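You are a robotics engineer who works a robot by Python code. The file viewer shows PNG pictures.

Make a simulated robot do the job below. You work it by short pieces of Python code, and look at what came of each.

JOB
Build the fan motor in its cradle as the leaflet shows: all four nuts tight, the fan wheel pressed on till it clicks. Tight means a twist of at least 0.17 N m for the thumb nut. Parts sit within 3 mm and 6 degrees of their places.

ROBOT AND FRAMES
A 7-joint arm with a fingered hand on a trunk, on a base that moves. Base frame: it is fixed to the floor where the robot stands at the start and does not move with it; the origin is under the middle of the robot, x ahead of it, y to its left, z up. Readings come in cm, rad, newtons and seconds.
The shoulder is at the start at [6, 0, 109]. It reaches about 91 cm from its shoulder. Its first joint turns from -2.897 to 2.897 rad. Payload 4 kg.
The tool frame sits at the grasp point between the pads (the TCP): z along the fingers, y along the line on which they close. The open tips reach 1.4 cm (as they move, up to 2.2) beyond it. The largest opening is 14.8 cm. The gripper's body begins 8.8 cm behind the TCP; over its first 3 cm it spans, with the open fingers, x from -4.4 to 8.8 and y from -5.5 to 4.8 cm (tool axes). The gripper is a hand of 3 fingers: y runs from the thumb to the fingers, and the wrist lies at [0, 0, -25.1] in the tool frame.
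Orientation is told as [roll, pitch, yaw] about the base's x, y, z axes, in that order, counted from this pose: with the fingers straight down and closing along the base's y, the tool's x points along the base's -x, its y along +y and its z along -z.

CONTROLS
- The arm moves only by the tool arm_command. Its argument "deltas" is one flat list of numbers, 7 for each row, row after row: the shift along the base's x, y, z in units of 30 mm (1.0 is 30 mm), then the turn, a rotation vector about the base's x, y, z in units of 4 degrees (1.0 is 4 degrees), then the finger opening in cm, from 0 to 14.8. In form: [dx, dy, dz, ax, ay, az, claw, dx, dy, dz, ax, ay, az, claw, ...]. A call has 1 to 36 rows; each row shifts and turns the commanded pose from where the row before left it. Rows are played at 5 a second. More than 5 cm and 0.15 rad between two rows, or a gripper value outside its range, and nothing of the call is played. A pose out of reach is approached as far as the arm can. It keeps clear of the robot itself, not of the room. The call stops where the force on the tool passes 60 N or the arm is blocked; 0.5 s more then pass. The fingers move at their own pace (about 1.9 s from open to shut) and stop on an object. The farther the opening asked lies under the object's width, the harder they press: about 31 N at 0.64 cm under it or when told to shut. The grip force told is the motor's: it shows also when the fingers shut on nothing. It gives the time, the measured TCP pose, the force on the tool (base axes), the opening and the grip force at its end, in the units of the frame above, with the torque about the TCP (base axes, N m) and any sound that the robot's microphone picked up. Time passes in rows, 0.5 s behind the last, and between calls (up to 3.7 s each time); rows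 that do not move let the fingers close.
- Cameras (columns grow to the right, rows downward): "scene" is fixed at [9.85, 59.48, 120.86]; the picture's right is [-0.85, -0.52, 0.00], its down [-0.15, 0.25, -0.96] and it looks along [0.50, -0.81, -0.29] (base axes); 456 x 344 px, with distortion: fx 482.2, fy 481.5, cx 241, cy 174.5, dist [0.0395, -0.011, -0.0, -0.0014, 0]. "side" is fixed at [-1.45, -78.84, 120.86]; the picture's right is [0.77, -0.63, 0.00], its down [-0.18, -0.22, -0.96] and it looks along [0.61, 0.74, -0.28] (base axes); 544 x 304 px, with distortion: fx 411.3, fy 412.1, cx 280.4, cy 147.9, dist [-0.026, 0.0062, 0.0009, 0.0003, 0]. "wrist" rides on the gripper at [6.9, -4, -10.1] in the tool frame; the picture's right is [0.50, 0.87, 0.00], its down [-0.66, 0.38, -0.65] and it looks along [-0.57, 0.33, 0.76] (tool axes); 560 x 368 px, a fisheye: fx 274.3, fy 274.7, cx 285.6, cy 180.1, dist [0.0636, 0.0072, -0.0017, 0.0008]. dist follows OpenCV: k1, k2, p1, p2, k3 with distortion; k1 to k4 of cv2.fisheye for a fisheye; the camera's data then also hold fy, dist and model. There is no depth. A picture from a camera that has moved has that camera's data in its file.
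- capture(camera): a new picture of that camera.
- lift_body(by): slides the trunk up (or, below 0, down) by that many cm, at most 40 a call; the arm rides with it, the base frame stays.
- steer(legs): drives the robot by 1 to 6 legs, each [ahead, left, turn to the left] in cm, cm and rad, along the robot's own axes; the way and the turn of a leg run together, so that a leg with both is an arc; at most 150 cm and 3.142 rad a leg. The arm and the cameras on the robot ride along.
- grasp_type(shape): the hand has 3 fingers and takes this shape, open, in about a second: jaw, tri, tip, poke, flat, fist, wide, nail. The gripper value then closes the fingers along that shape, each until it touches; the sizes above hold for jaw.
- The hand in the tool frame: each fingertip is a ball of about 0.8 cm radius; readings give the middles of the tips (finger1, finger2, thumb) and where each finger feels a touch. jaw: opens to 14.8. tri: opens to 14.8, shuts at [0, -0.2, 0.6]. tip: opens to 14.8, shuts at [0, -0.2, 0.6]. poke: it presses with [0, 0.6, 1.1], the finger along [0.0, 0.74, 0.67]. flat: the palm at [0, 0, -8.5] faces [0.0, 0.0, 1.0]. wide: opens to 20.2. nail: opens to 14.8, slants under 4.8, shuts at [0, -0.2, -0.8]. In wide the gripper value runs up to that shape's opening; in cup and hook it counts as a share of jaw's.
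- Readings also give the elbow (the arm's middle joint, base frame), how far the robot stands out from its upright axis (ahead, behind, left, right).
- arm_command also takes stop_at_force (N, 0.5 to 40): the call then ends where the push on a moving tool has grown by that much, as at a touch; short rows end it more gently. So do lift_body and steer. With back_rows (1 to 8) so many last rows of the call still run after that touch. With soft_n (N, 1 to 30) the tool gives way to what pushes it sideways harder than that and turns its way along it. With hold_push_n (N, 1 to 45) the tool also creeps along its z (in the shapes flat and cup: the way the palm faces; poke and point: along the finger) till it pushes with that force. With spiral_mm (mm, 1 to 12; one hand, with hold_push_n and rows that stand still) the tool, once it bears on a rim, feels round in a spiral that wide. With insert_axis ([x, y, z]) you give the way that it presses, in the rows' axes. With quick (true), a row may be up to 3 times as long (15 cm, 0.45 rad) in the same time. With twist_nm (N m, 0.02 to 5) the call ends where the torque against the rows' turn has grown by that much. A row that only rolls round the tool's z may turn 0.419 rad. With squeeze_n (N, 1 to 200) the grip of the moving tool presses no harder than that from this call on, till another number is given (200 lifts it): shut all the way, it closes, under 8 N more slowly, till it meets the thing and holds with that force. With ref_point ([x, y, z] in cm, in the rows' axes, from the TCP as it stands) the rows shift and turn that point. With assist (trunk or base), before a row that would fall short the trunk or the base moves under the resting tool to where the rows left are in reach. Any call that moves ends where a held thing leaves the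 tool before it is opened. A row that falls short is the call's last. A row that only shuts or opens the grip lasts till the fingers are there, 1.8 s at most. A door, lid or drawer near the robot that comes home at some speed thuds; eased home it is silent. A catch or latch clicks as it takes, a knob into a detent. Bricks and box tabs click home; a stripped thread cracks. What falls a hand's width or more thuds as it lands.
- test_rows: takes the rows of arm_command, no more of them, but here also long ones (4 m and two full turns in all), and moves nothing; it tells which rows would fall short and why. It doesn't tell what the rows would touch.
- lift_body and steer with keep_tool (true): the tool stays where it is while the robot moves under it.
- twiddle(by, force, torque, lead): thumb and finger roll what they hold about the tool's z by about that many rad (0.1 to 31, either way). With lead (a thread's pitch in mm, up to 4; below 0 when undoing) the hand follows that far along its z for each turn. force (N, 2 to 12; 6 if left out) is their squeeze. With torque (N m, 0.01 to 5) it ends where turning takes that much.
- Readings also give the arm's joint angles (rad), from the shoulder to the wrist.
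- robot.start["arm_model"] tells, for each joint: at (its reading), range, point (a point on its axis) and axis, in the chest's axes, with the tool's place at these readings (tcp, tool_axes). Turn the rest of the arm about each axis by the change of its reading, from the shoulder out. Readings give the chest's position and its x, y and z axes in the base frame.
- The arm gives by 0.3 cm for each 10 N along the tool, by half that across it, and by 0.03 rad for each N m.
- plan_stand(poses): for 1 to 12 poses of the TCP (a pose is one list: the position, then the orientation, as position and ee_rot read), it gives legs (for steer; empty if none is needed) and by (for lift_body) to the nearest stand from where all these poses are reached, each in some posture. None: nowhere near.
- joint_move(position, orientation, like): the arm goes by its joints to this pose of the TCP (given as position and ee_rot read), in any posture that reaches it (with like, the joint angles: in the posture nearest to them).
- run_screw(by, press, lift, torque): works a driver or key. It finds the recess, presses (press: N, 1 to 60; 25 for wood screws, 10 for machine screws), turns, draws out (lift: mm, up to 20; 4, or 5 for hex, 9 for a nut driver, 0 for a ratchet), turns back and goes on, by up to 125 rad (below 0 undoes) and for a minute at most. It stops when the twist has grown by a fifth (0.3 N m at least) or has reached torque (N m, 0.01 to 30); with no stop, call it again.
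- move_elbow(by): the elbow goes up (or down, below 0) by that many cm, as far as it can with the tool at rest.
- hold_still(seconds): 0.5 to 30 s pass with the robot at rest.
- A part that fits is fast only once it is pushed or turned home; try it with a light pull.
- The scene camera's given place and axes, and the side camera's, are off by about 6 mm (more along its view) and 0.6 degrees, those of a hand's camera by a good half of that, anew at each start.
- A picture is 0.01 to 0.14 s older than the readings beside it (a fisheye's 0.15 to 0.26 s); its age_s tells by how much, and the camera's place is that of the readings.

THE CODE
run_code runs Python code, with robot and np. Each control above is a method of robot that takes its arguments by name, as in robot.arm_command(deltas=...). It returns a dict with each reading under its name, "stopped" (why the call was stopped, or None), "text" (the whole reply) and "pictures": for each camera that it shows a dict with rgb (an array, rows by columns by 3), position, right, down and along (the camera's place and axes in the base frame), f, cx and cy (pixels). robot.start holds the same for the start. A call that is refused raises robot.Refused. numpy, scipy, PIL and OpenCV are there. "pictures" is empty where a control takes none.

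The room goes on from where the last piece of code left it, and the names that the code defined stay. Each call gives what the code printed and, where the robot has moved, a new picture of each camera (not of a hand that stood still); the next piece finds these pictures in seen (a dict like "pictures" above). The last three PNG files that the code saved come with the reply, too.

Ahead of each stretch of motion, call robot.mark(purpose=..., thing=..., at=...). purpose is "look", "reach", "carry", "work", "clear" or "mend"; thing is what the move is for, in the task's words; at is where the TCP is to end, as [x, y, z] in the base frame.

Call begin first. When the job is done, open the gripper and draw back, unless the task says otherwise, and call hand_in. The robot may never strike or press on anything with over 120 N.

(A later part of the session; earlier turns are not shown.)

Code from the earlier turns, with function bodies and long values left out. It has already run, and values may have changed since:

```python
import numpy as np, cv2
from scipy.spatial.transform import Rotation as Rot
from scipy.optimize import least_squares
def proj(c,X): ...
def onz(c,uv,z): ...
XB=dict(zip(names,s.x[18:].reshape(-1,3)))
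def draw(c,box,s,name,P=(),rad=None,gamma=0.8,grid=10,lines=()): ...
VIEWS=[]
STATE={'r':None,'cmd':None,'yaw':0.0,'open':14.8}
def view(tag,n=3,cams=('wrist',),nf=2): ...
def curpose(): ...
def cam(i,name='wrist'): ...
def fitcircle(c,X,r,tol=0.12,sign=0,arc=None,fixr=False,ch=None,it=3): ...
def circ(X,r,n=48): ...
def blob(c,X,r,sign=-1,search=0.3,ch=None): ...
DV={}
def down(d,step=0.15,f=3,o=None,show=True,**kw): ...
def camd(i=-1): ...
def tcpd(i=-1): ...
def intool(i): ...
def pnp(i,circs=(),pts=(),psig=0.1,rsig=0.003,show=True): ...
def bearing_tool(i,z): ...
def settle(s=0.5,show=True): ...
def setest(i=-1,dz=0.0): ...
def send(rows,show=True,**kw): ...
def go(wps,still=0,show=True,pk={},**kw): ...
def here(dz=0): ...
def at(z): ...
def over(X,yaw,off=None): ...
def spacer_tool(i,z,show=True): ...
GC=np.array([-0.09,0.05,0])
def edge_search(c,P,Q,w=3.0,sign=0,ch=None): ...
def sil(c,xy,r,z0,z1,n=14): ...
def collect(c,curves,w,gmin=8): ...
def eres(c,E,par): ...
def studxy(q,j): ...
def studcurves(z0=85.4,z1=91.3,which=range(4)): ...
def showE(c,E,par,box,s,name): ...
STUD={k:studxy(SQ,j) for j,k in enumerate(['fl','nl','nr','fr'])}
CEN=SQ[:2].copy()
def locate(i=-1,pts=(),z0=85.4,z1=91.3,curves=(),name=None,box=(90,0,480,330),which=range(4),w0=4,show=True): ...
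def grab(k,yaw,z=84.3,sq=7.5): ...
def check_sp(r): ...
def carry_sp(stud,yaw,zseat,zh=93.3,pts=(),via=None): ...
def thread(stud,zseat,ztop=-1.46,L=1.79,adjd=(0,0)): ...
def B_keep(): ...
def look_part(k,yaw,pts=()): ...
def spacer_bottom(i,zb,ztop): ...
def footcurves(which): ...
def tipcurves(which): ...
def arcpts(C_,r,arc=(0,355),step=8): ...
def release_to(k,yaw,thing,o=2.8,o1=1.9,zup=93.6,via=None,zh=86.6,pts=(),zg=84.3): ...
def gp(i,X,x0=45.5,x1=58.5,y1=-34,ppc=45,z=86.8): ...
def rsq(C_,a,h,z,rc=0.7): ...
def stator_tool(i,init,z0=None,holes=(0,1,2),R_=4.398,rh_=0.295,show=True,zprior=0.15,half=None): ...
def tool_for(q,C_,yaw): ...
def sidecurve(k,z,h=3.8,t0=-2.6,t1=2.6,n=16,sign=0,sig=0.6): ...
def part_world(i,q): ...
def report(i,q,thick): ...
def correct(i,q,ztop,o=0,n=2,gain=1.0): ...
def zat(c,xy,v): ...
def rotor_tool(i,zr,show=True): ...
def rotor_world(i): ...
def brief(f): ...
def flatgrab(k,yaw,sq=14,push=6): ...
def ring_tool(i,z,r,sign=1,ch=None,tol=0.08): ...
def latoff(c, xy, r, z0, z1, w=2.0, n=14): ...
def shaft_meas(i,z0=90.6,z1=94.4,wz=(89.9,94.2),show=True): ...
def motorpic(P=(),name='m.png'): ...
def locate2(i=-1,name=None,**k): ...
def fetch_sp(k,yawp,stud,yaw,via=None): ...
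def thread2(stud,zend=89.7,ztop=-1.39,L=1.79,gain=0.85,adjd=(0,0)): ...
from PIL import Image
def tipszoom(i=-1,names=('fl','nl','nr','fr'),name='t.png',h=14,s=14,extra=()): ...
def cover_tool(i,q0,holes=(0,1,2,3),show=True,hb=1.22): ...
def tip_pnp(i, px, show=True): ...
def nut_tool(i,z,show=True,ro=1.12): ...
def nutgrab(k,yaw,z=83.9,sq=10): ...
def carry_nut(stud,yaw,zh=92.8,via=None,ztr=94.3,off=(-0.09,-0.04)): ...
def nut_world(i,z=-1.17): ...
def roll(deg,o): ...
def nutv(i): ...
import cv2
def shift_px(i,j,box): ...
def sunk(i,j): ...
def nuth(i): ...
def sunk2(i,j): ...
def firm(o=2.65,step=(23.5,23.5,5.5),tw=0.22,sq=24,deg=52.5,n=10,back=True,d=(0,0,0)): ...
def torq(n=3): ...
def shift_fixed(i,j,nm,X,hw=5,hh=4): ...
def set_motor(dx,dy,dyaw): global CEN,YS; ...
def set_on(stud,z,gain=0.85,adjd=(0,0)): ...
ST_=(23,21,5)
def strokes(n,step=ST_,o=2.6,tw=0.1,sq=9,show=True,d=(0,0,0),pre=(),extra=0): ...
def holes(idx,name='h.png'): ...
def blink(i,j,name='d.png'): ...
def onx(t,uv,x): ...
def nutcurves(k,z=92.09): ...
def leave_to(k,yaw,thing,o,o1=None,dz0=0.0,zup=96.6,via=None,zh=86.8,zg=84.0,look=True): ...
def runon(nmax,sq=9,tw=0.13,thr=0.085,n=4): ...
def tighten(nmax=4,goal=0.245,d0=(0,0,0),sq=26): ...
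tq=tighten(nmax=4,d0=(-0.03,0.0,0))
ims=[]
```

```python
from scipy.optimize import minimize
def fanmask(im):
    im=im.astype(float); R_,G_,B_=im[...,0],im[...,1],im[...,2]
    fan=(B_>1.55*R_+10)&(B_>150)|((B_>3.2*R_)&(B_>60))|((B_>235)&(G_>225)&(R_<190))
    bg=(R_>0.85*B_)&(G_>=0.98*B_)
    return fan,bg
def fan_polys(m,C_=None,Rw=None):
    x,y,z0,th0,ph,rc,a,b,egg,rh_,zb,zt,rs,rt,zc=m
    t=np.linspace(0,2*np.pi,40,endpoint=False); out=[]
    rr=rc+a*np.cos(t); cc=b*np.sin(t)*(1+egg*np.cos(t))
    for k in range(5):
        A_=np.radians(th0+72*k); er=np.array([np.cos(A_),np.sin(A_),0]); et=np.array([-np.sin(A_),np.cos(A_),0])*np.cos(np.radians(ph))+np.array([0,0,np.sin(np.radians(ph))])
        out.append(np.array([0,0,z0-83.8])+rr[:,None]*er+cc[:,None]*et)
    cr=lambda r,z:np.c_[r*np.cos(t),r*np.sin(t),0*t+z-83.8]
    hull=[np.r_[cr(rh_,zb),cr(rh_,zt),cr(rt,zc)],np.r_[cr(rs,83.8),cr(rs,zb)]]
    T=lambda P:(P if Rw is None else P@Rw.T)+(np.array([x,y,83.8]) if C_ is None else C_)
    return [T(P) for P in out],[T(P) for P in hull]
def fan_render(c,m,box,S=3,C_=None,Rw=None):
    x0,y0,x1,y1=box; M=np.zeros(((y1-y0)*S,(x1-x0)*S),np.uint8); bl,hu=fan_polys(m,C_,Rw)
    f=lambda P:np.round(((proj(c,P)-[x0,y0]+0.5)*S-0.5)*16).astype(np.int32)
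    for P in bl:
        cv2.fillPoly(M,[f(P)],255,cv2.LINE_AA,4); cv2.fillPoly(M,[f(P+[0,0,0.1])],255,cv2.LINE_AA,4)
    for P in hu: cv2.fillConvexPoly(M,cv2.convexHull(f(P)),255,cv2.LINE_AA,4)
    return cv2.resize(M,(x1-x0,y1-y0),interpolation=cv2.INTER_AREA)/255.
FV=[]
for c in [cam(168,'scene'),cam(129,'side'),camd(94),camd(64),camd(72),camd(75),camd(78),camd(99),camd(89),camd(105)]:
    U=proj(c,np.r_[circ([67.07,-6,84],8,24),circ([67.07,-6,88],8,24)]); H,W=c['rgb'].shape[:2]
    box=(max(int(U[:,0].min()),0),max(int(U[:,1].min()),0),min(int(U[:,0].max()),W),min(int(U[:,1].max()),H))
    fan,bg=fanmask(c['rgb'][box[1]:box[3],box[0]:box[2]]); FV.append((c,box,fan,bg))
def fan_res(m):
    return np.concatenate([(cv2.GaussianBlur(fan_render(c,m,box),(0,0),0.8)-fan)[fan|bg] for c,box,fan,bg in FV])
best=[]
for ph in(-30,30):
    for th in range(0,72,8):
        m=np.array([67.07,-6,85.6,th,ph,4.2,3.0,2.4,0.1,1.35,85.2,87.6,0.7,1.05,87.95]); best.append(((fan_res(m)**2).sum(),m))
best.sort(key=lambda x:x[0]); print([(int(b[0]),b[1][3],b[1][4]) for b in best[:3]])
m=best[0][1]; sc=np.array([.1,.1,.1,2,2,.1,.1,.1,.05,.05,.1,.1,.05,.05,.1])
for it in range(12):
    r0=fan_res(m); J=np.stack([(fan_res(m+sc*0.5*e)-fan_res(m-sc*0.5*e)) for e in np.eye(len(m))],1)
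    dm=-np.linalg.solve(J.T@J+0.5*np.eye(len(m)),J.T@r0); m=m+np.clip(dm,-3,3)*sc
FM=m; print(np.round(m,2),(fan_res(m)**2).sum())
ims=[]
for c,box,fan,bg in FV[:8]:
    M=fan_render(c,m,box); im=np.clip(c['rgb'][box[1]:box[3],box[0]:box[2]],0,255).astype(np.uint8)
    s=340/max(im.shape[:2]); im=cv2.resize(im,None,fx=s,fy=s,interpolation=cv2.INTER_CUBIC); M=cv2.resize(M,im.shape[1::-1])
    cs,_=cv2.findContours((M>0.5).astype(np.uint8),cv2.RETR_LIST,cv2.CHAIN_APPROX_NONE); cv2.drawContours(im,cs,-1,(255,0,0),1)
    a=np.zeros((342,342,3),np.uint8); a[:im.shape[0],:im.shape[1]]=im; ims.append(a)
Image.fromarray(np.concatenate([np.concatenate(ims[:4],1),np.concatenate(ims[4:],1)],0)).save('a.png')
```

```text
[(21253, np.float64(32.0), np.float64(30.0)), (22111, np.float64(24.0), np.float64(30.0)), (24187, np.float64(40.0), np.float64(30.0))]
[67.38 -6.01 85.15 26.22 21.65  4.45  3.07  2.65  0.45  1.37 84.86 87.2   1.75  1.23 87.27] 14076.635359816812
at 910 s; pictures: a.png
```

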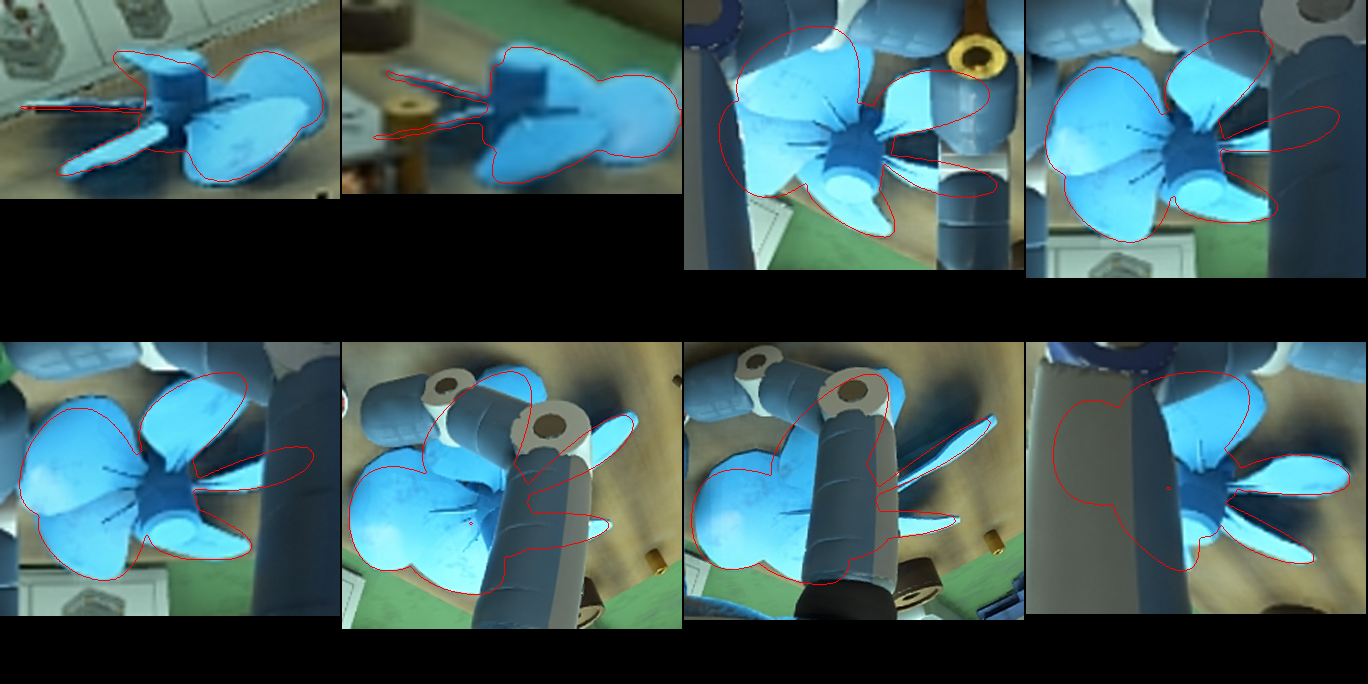

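```python
def fanmask(im):
    im=im.astype(float); R_,G_,B_=im[...,0],im[...,1],im[...,2]
    fan=((B_>1.5*R_+10)&(B_>185))|((B_>3.2*R_)&(B_>1.5*G_)&(B_>70))|((B_>235)&(G_>225)&(R_<190))
    bg=((R_>0.85*B_)&(G_>=0.98*B_))|((B_<75)&(B_<1.45*G_)&(B_>1.1*R_)&(R_<28))
    return fan,bg&~fan
FV=[(c,box,*fanmask(c['rgb'][box[1]:box[3],box[0]:box[2]])) for c,box,_,_ in FV]
def split(v): return v[:15],np.array([v[0],v[1],v[17]]),Rot.from_rotvec(np.radians([v[15],v[16],0])).as_matrix()
def fan_res(v):
    m,C_,Rw=split(v)
    return np.concatenate([(cv2.GaussianBlur(fan_render(c,m,box,3,C_,Rw),(0,0),0.6)-fan)[fan|bg] for c,box,fan,bg in FV])
v=np.array([67.2,-5.6,85.4,26,25,4.4,3.0,2.6,0.3,1.35,85.0,87.6,0.7,1.05,87.9,6,0,83.85]); sc=np.array([.1,.1,.1,2,2,.1,.1,.1,.05,.05,.1,.1,.05,.05,.1,1,1,.05]); v0=v.copy()
pw=np.zeros(18); pw[[10,12,13,17]]=[3,3,3,12]
for it in range(16):
    r0=fan_res(v); J=np.stack([(fan_res(v+sc*0.5*e)-fan_res(v-sc*0.5*e)) for e in np.eye(len(v))],1)
    dm=-np.linalg.solve(J.T@J+np.diag(0.5+pw),J.T@r0+pw*(v-v0)/sc); v=v+np.clip(dm,-3,3)*sc
FM=v; print(np.round(v,2),(fan_res(v)**2).sum())
def fanshow(v,FV,name='a.png',C_=None,Rw=None):
    m,C0,R0_=split(v); ims=[]
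    for c,box,fan,bg in FV[:8]:
        M=fan_render(c,m,box,3,C0 if C_ is None else C_,R0_ if Rw is None else Rw); im=np.clip(c['rgb'][box[1]:box[3],box[0]:box[2]],0,255).astype(np.uint8)
        s=380/max(im.shape[:2]); im=cv2.resize(im,None,fx=s,fy=s,interpolation=cv2.INTER_CUBIC); M=cv2.resize(M,im.shape[1::-1])
        cs,_=cv2.findContours((M>0.5).astype(np.uint8),cv2.RETR_LIST,cv2.CHAIN_APPROX_NONE); cv2.drawContours(im,cs,-1,(255,0,0),1)
        a=np.zeros((382,382,3),np.uint8); a[:im.shape[0],:im.shape[1]]=im; ims.append(a)
    while len(ims)%4: ims.append(ims[0]*0)
    Image.fromarray(np.concatenate([np.concatenate(ims[k:k+4],1) for k in range(0,len(ims),4)],0)).save(name)
fanshow(v,FV)
```

```text
[67.2  -6.17 85.13 22.74 23.23  4.29  3.05  2.82  0.54  1.39 84.88 87.06  0.74  1.05 87.18 -0.53  0.51 83.83] 8243.417444884666
at 910 s; pictures: a.png
```

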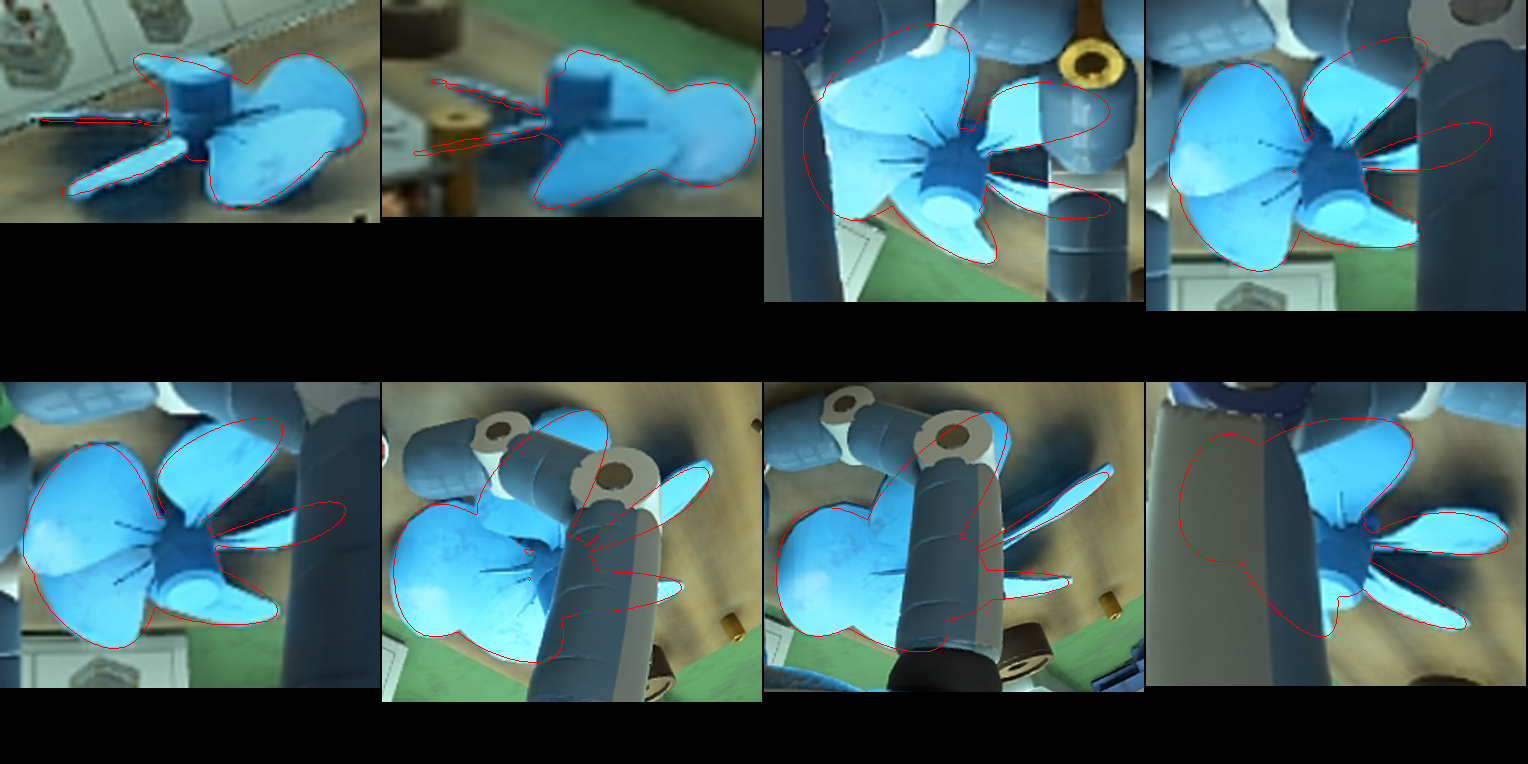

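```python
obs=[(camd(94),(229.4,245.3)),(camd(64),(362.6,237.6)),(camd(72),(363.2,243.2)),(camd(113),(327.6,281.5)),(cam(168,'scene'),(160.6,203.8)),(cam(168,'side'),(309,159))]
for ob in (obs,obs[:4]):
    s=least_squares(lambda X:np.concatenate([proj(c,np.array([X]))[0]-u for c,u in ob]),[67.1,-6,87.8]); print(s.x,s.fun.round(1))
X=least_squares(lambda X:np.concatenate([proj(c,np.array([X]))[0]-u for c,u in obs]),[67.1,-6,87.8]).x
ims=[]
for c,u in obs:
    u=proj(c,np.array([[X[0],X[1],86.2]]))[0]; h=24 if c['rgb'].shape[1]==560 else 16
    draw(c,(int(u[0])-h,int(u[1])-h,int(u[0])+h,int(u[1])+h),480//(2*h),'a.png',P=np.r_[circ(X,1.05,16),circ(X-[0,0,0.35],1.37,16),circ([X[0],X[1],85.3],1.37,16),circ([X[0],X[1],83.8],0.8,12)],gamma=0.8)
    ims.append(np.array(Image.open('a.png').convert('RGB')))
Image.fromarray(np.concatenate([np.concatenate(ims[:3],1),np.concatenate(ims[3:],1)],0)).save('a.png')
```

```text
[67.083 -6.121 87.944] [ 1.6  0.4  0.1  0.4  0.1  0.6 -1.5 -0.8  0.5 -0.1  0.1  0.3]
[66.767 -6.25  88.159] [ 1.8  0.2 -0.3  0.4 -0.3  0.6 -1.1 -0.5]
at 910 s; pictures: a.png
```

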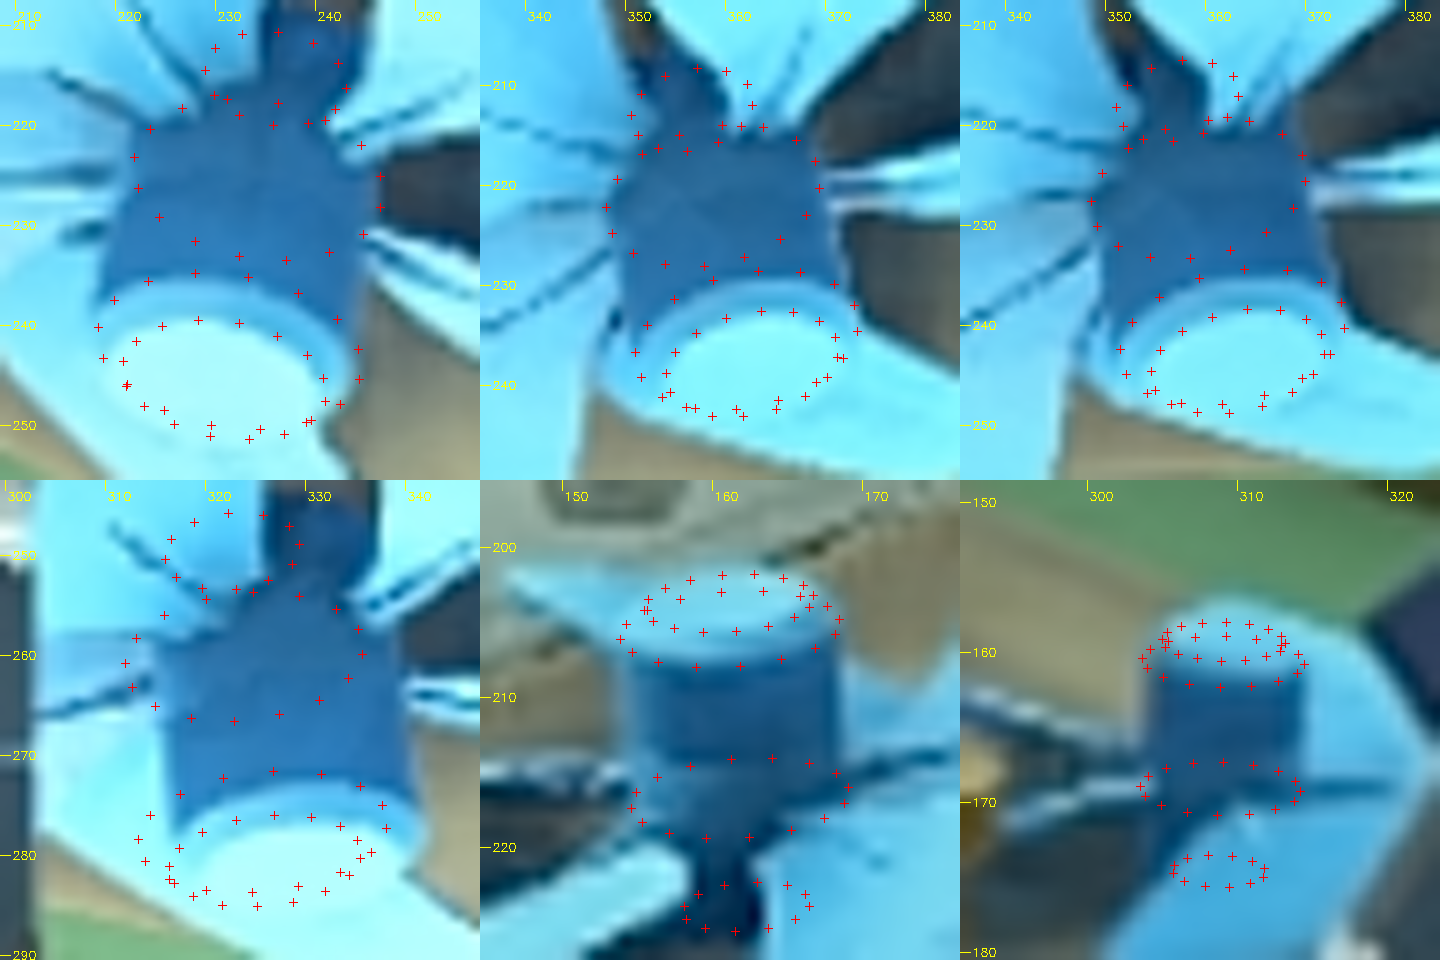

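```python
XB['fan']=np.array([67.12,-6.13,87.97])
p,R=curpose(); STATE['est']=(np.array([51.97,-10.79,90.88]),R); STATE['open']=2.6
b=XB['fan']; xy=over(b,-7.3,(-0.08,0.0))
robot.mark(purpose='reach',thing='fan wheel',at=[float(xy[0]),float(xy[1]),86.3]); STATE['thing']='fan wheel'
go([dict(p=at(93.1),v=10,rnd=0.1),dict(p=at(95.0),o=4.1,v=13,rnd=1.5),dict(p=[61,-8,94.6],yaw=-7.3,v=22,rnd=3),dict(p=[*xy,92],v=20,rnd=1.5),dict(p=[*xy,89.0],v=8)],still=3)
view('above fan',4,cams=('wrist','side','scene'))
DV[len(VIEWS)-1]=np.zeros(6)
c=camd(-1)
draw(c,(150,0,430,260),4,'a.png',P=np.r_[circ(b,1.1,16),circ(b-[0,0,0.3],1.4,16),circ([b[0],b[1],83.8],1.4,16)],gamma=1.3)
motorpic([[*STUD[k],92.09] for k in STUD]+[[*CEN,95.0]])
```

```text
t: 912.6 | position: [66.98, -5.88, 89.09] | ee_rot: [0.0, -0.003, -0.124] | force: [0.1, 0.1, 0.2] | mean force: [0.21, 0.03, -0.18] | ft_torque: [0.01, -0.01, 0.01] | opening: 3.93 | gripper_force: 0.1 | shape: nail | fingertips: [[2.41, 1.36, -0.82], [-2.41, 1.4, -0.83], [-0.03, -2.78, -0.73]] | joints allow a turn about the tool's z of: [4.887, -2.094]
rows 13 err [-0.06  0.24  0.09] rot err deg [-0.02 -0.17  0.2 ]
view 185 above fan
at 913 s; pictures: scene, wrist, side, a.png, m.png
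```

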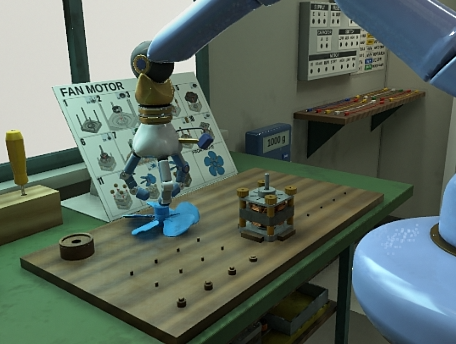

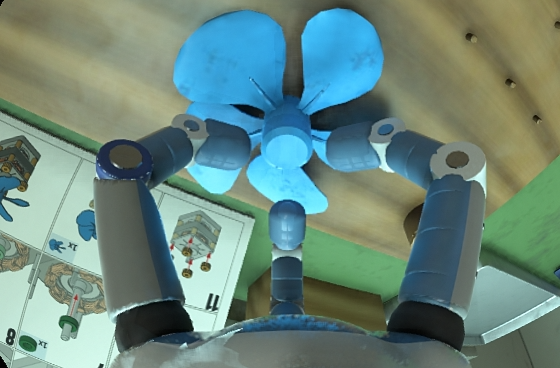

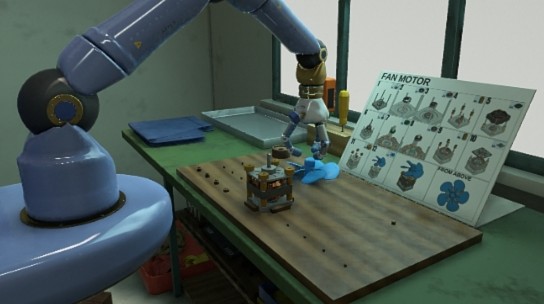

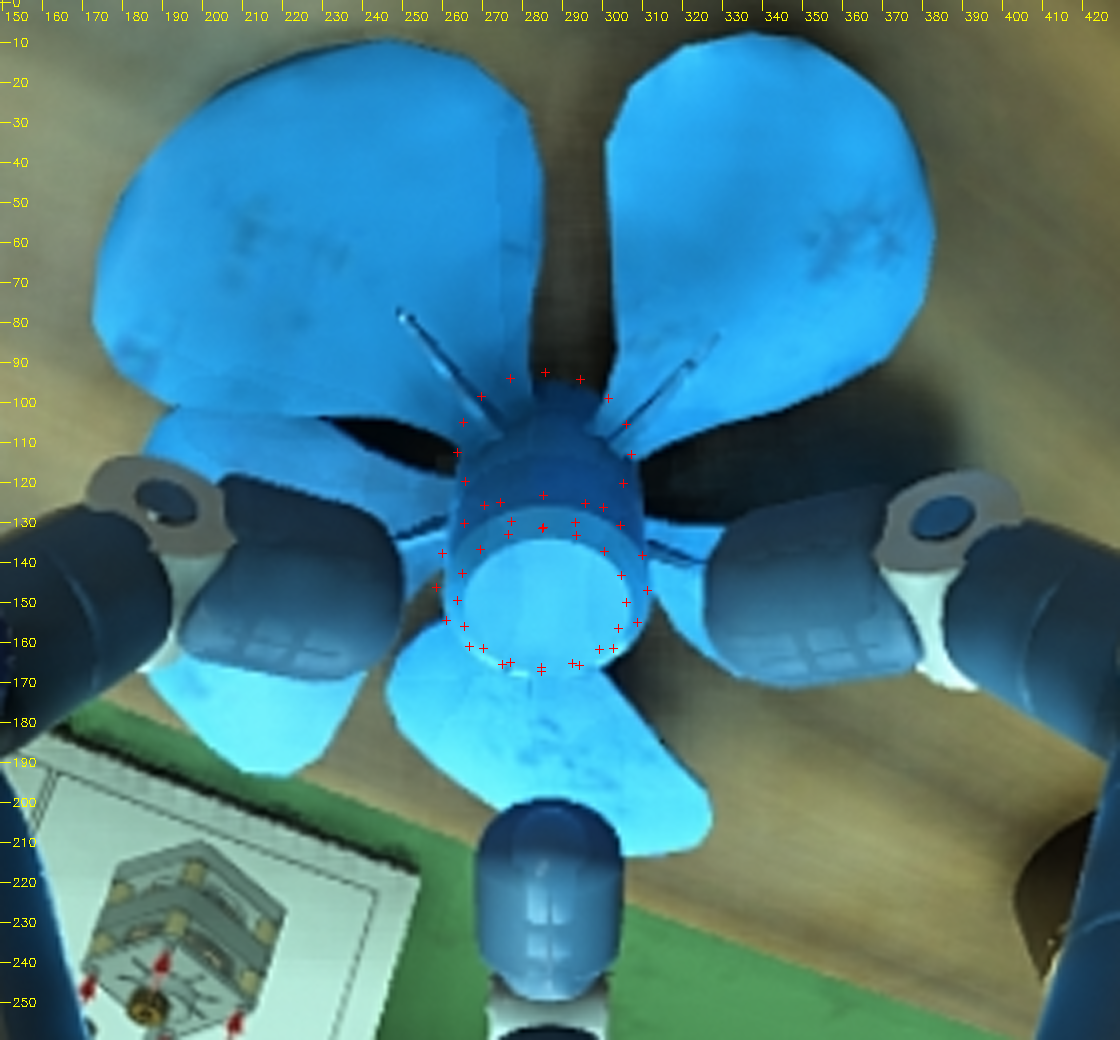

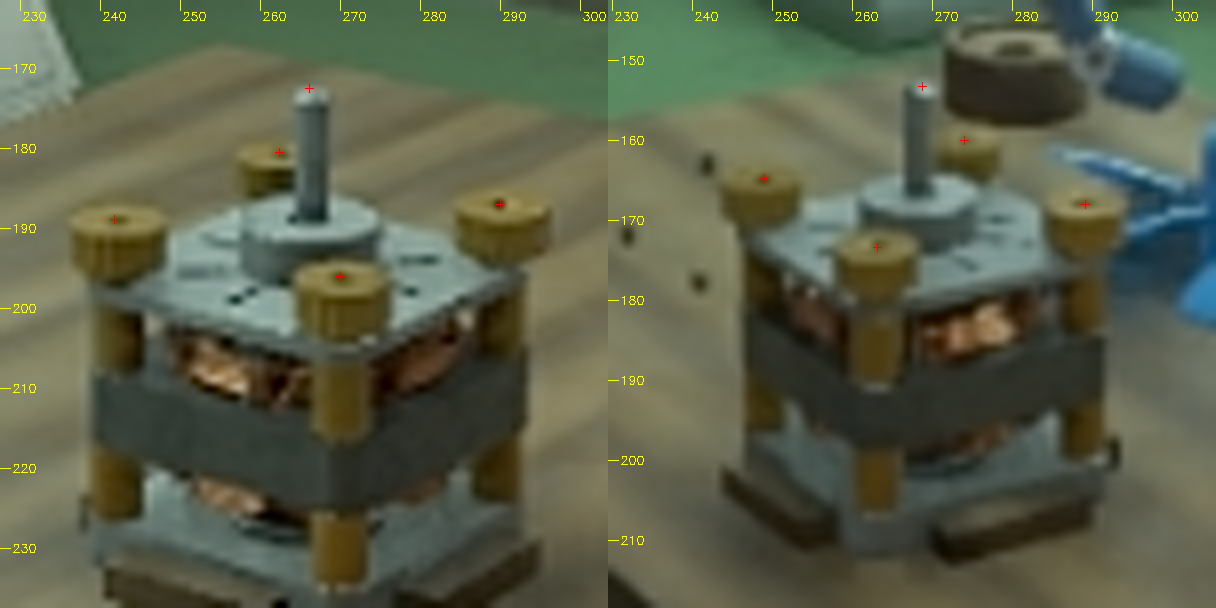

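```python
c=camd(185); p,R=tcpd(185)
for z in(87.9,88.0,88.1,88.2):
    X,r1,e=fitcircle(c,onz(c,(286.3,151.3),z),1.08,0.12,-1,arc=(110,300))
    d=np.array(c['position'][:2])-X[:2]; d/=np.linalg.norm(d)
    Y,r2,e2=fitcircle(c,X-[0,0,0.3],1.36,0.12,-1,arc=(130,280))
    B=onz(c,(288,94.3),83.8)
    print(z,X.round(3),round(r1,3),round(e,3),Y.round(3),round(r2,3),round(e2,3),'bottom edge dist',((B[:2]-X[:2])@d).round(3))
draw(c,(250,85,325,175),12,'a.png',gamma=0.7)
```

```text
87.9 [67.266 -5.992 87.9  ] 1.102 0.006 [67.264 -5.996 87.6  ] 1.398 0.01 bottom edge dist 1.481
88.0 [67.2   -6.019 88.   ] 1.092 0.005 [67.2   -6.024 87.7  ] 1.387 0.011 bottom edge dist 1.41
88.1 [67.135 -6.046 88.1  ] 1.083 0.005 [67.136 -6.051 87.8  ] 1.375 0.011 bottom edge dist 1.339
88.2 [67.069 -6.075 88.2  ] 1.074 0.005 [67.071 -6.077 87.9  ] 1.363 0.01 bottom edge dist 1.267
at 913 s; pictures: a.png
```

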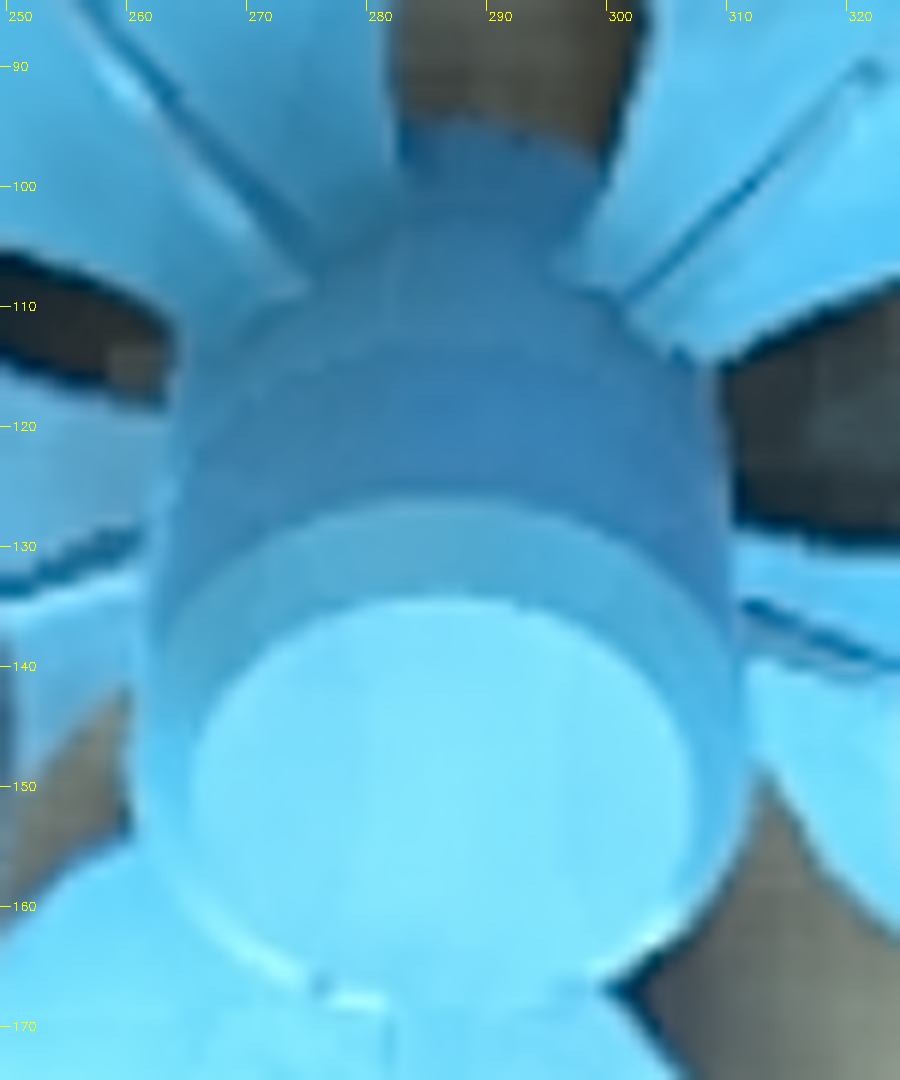

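```python
XB['fan']=np.array([67.19,-6.025,88.02])
setest(185); xy=over(XB['fan'],-7.3,(-0.08,0.0)); print(xy-here()[:2])
go([dict(p=[*xy,87.9],yaw=-7.3,v=4),dict(p=[*xy,86.35],v=3)],still=2,show=False,stop_at_force=3)
view('fan pre',4,cams=('wrist','side','scene'))
def hub_tool(i,z,show=True):
    t=intool(i); X=np.array([-0.08,0,z])
    X,r1,e=fitcircle(t,X,1.09,0.2,-1,arc=(-110,50)); X,r1,e=fitcircle(t,X,r1,0.08,-1,arc=(-130,70))
    if show: print('hub top',X.round(3),round(r1,3),round(e,3))
    return X,r1
for z in(-1.57,-1.67,-1.77): hub_tool(-1,z)
draw(intool(-1),(150,0,430,260),4,'a.png',gamma=0.9)
```

```text
[-0.066 -0.043]
view 186 fan pre
hub top [-0.11   0.118 -1.57 ] 1.099 0.007
hub top [-0.03   0.073 -1.67 ] 1.087 0.006
hub top [ 0.047  0.025 -1.77 ] 1.075 0.008
at 914 s; pictures: scene, wrist, side, a.png
```

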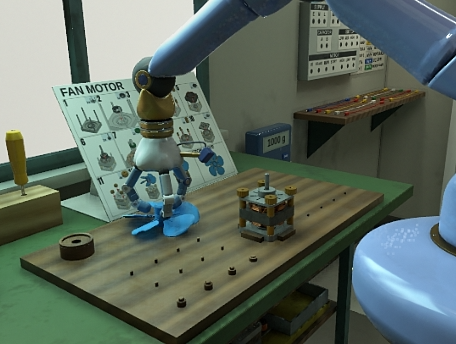

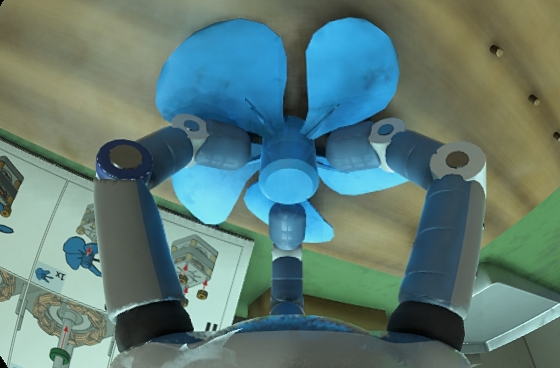

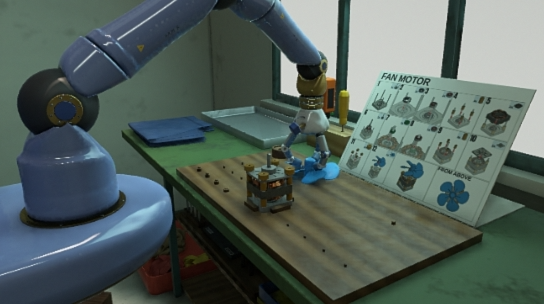

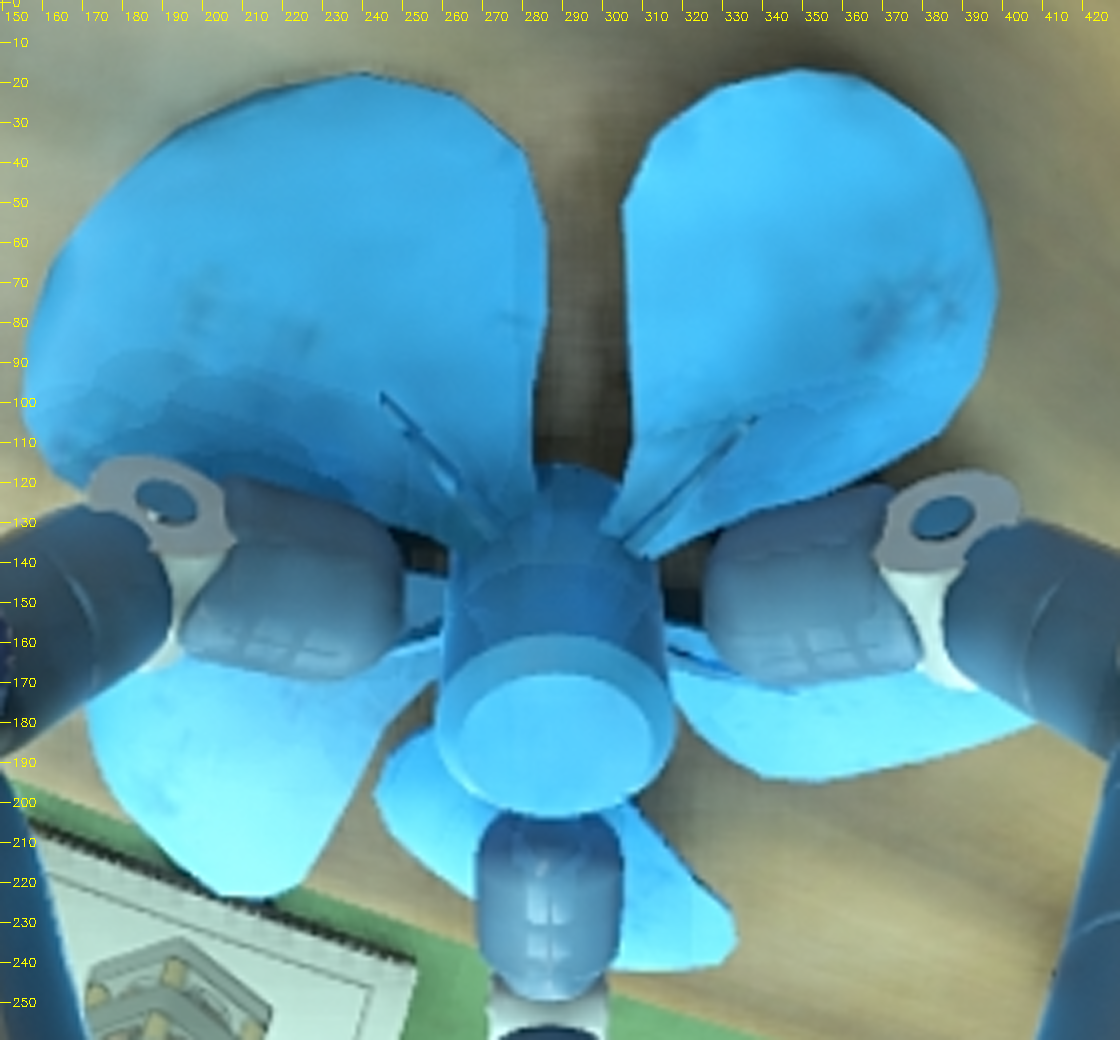

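```python
import inspect
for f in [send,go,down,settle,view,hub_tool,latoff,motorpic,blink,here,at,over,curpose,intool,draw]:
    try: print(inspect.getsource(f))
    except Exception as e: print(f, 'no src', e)
print(STATE)
print(len(VIEWS))
```

```text
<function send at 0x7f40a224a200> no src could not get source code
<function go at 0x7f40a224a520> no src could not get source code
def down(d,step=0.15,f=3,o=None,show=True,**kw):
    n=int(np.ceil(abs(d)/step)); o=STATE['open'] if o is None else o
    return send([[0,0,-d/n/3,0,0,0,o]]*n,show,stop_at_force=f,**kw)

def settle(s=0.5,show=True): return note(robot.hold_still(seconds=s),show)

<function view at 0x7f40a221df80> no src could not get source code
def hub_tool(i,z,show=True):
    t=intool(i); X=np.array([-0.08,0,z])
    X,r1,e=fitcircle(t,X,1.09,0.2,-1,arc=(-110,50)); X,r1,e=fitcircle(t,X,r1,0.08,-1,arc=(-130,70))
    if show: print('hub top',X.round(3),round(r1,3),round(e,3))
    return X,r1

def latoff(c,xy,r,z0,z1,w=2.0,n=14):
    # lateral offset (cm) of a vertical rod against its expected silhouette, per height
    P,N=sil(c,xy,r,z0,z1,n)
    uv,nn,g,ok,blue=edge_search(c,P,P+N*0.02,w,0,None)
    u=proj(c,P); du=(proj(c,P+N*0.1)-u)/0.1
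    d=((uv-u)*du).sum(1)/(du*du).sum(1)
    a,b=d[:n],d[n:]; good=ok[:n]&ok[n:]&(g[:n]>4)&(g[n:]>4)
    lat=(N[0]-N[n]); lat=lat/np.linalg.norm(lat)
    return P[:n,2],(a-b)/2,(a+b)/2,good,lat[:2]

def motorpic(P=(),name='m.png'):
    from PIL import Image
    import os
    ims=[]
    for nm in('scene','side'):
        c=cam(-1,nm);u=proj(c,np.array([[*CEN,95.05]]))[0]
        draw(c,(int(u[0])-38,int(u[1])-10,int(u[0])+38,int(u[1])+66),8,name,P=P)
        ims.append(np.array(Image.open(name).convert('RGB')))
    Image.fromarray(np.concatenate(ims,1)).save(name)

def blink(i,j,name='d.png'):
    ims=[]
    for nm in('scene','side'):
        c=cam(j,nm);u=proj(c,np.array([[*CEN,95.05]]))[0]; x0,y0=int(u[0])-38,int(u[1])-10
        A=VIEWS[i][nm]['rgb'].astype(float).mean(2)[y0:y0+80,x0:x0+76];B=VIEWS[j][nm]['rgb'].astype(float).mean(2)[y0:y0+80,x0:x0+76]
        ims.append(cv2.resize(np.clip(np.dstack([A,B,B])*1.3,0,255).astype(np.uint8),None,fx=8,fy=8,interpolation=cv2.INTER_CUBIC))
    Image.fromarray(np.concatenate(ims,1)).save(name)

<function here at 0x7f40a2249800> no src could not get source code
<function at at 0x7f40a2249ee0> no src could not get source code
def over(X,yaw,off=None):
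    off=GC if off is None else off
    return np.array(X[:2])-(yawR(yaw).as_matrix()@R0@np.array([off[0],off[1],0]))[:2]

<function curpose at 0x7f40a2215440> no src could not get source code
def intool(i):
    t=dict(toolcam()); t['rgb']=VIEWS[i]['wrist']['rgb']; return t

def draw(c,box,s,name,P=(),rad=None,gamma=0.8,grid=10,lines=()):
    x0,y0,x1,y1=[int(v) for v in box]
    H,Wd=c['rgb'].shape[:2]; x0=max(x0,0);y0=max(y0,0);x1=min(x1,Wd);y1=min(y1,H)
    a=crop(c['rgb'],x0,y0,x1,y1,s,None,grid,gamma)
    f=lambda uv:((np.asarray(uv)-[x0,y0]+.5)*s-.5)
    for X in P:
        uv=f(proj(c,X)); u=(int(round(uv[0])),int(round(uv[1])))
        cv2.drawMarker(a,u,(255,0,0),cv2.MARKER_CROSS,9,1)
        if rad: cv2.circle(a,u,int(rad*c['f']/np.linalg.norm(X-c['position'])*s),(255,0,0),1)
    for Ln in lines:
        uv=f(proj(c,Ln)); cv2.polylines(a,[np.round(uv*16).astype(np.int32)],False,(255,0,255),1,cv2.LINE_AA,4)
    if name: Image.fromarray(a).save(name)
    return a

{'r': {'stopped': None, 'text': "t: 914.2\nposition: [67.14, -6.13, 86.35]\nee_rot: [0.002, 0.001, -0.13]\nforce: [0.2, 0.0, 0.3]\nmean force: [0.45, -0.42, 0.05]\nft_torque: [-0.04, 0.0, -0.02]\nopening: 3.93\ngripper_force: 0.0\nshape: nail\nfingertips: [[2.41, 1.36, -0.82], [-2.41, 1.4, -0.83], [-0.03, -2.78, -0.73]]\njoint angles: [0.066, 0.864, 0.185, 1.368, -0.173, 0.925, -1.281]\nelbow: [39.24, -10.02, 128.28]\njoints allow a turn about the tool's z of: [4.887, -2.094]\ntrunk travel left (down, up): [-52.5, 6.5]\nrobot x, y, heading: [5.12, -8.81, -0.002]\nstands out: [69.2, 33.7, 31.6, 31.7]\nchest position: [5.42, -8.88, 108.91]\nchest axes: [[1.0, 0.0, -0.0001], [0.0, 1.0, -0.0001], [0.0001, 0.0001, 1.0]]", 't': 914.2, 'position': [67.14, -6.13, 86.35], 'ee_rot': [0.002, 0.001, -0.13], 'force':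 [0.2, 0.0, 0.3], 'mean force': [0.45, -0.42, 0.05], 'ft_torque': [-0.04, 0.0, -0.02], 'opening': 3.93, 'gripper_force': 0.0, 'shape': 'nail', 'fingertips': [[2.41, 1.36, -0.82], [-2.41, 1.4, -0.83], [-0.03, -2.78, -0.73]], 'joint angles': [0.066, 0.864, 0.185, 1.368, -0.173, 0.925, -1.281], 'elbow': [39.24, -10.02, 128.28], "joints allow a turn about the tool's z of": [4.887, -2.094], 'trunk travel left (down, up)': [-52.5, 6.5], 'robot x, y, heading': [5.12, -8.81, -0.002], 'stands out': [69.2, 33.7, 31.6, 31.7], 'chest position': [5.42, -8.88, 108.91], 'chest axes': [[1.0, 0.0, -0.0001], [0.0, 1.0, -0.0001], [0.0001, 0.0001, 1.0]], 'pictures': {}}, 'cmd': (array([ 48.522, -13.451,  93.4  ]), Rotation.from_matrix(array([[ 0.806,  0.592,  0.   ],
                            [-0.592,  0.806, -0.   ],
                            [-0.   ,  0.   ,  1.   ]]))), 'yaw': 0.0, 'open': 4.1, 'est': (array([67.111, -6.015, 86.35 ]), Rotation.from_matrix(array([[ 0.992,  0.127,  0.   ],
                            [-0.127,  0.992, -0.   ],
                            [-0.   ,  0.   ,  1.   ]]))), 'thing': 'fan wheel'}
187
at 914 s; pictures: none, as the robot has not moved
```

```python
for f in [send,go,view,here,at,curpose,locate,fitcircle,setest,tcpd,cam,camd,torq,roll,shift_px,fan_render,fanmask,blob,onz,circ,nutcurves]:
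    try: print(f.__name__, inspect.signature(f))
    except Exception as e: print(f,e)
Image.fromarray(cv2.resize(VIEWS[186]['wrist']['rgb'],None,fx=2,fy=2,interpolation=cv2.INTER_CUBIC)).save('w.png')
print(VIEWS[186].keys())
print(GC, FM)
print(here())
```

```text
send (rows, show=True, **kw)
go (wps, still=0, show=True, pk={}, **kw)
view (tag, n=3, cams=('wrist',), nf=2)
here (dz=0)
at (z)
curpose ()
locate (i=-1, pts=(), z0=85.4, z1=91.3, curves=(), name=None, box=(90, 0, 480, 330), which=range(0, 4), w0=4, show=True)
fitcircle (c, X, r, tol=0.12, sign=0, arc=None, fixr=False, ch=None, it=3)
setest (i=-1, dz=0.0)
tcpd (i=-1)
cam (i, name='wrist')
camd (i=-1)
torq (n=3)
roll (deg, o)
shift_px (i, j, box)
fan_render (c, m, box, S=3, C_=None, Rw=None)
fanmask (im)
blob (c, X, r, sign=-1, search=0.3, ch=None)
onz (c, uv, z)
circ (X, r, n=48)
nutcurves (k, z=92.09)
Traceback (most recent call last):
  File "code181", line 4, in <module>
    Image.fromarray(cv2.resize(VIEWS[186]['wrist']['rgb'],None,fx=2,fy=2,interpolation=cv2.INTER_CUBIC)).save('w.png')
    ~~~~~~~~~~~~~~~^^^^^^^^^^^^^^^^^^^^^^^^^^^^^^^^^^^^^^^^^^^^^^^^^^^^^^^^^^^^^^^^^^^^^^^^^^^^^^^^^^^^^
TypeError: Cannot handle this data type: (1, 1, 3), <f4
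at 914 s; pictures: none, as the robot has not moved
```

```python
def big(i,name='w.png',s=2,nm='wrist',g=0.8):
    a=(255*(np.clip(VIEWS[i][nm]['rgb'],0,255)/255)**g).astype(np.uint8)
    Image.fromarray(cv2.resize(a,None,fx=s,fy=s,interpolation=cv2.INTER_CUBIC)).save(name)
big(186)
print(VIEWS[186].keys())
print(GC, FM)
print(here())
print(hub_tool(186,-1.67))
```

```text
dict_keys(['tag', 'r', 'wrist', 'side', 'scene'])
[-0.09  0.05  0.  ] [67.197 -6.167 85.126 22.741 23.229  4.295  3.046  2.821  0.543  1.393 84.875 87.058  0.742  1.05  87.184 -0.529  0.512 83.829]
[67.111 -6.015 86.35 ]
hub top [-0.03   0.073 -1.67 ] 1.087 0.006
(array([-0.03 ,  0.073, -1.67 ]), np.float64(1.0871043912696714))
at 914 s; pictures: w.png
```

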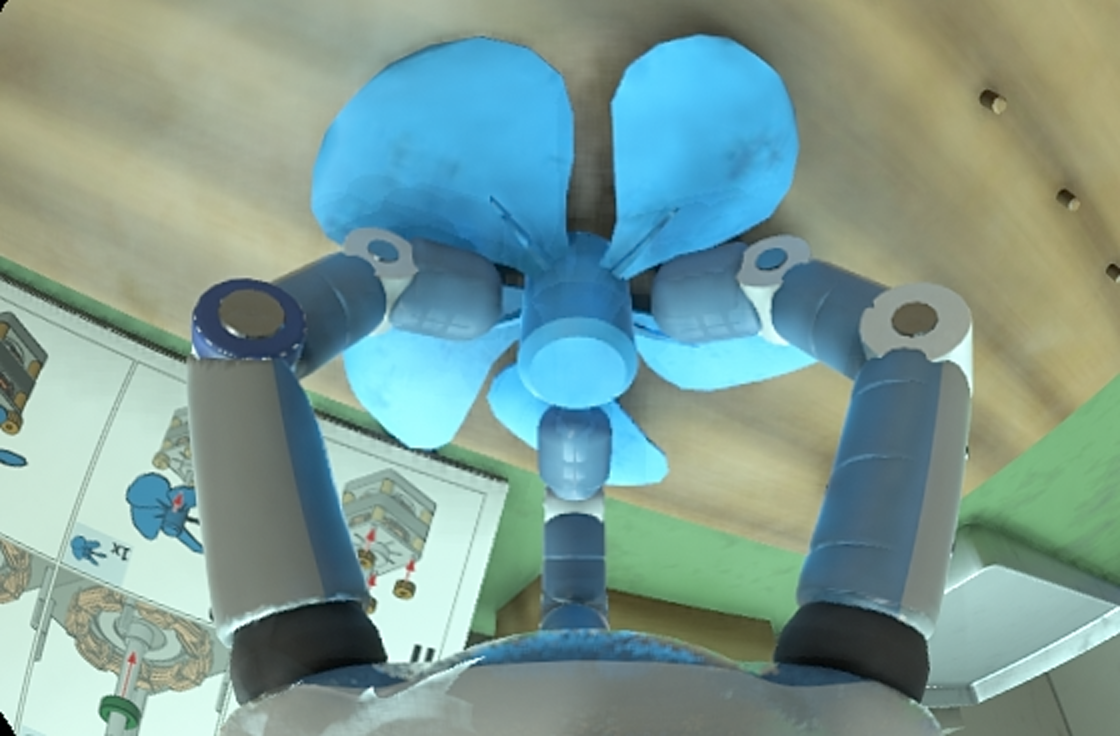

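```python
robot.mark(purpose="reach",thing="fan wheel",at=[67.09,-5.95,86.35])
r=send([[-0.02/3,0.06/3,0,0,0,0,4.1],[0,0,0,0,0,0,0]]+[[0,0,0,0,0,0,0]]*3,squeeze_n=6)
view('fan gripped')
print(r['text'])
hub_tool(-1,-1.67)
big(-1)
```

```text
t: 916.1 | position: [67.0, -6.01, 86.45] | ee_rot: [0.002, 0.001, -0.13] | force: [0.5, 0.4, 0.7] | mean force: [0.18, 0.06, 0.22] | ft_torque: [-0.02, -0.01, -0.01] | opening: 2.44 | gripper_force: 6.6 | shape: nail | fingertips: [[1.74, 0.87, -0.87], [-1.62, 0.97, -0.85], [-0.06, -2.11, -0.88]] | touch: [[1.16, 0.62, -0.89], [-1.11, 0.67, -0.76], [-0.12, -1.51, -0.91]] | joints allow a turn about the tool's z of: [4.887, -2.094]
view 187 fan gripped
t: 916.1
position: [67.0, -6.01, 86.45]
ee_rot: [0.002, 0.001, -0.13]
force: [0.5, 0.4, 0.7]
mean force: [0.18, 0.06, 0.22]
ft_torque: [-0.02, -0.01, -0.01]
opening: 2.44
gripper_force: 6.6
shape: nail
fingertips: [[1.74, 0.87, -0.87], [-1.62, 0.97, -0.85], [-0.06, -2.11, -0.88]]
touch: [[1.16, 0.62, -0.89], [-1.11, 0.67, -0.76], [-0.12, -1.51, -0.91]]
joint angles: [0.065, 0.862, 0.185, 1.372, -0.173, 0.923, -1.279]
elbow: [39.24, -10.02, 128.28]
joints allow a turn about the tool's z of: [4.887, -2.094]
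trunk travel left (down, up): [-52.5, 6.5]
robot x, y, heading: [5.12, -8.81, -0.002]
stands out: [68.6, 33.7, 31.6, 31.7]
chest position: [5.43, -8.88, 108.91]
chest axes: [[1.0, 0.0, -0.0002], [0.0, 1.0, -0.0001], [0.0002, 0.0001, 1.0]]
hub top [-0.089 -0.016 -1.67 ] 1.108 0.006
at 916 s; pictures: scene, wrist, side, w.png
```

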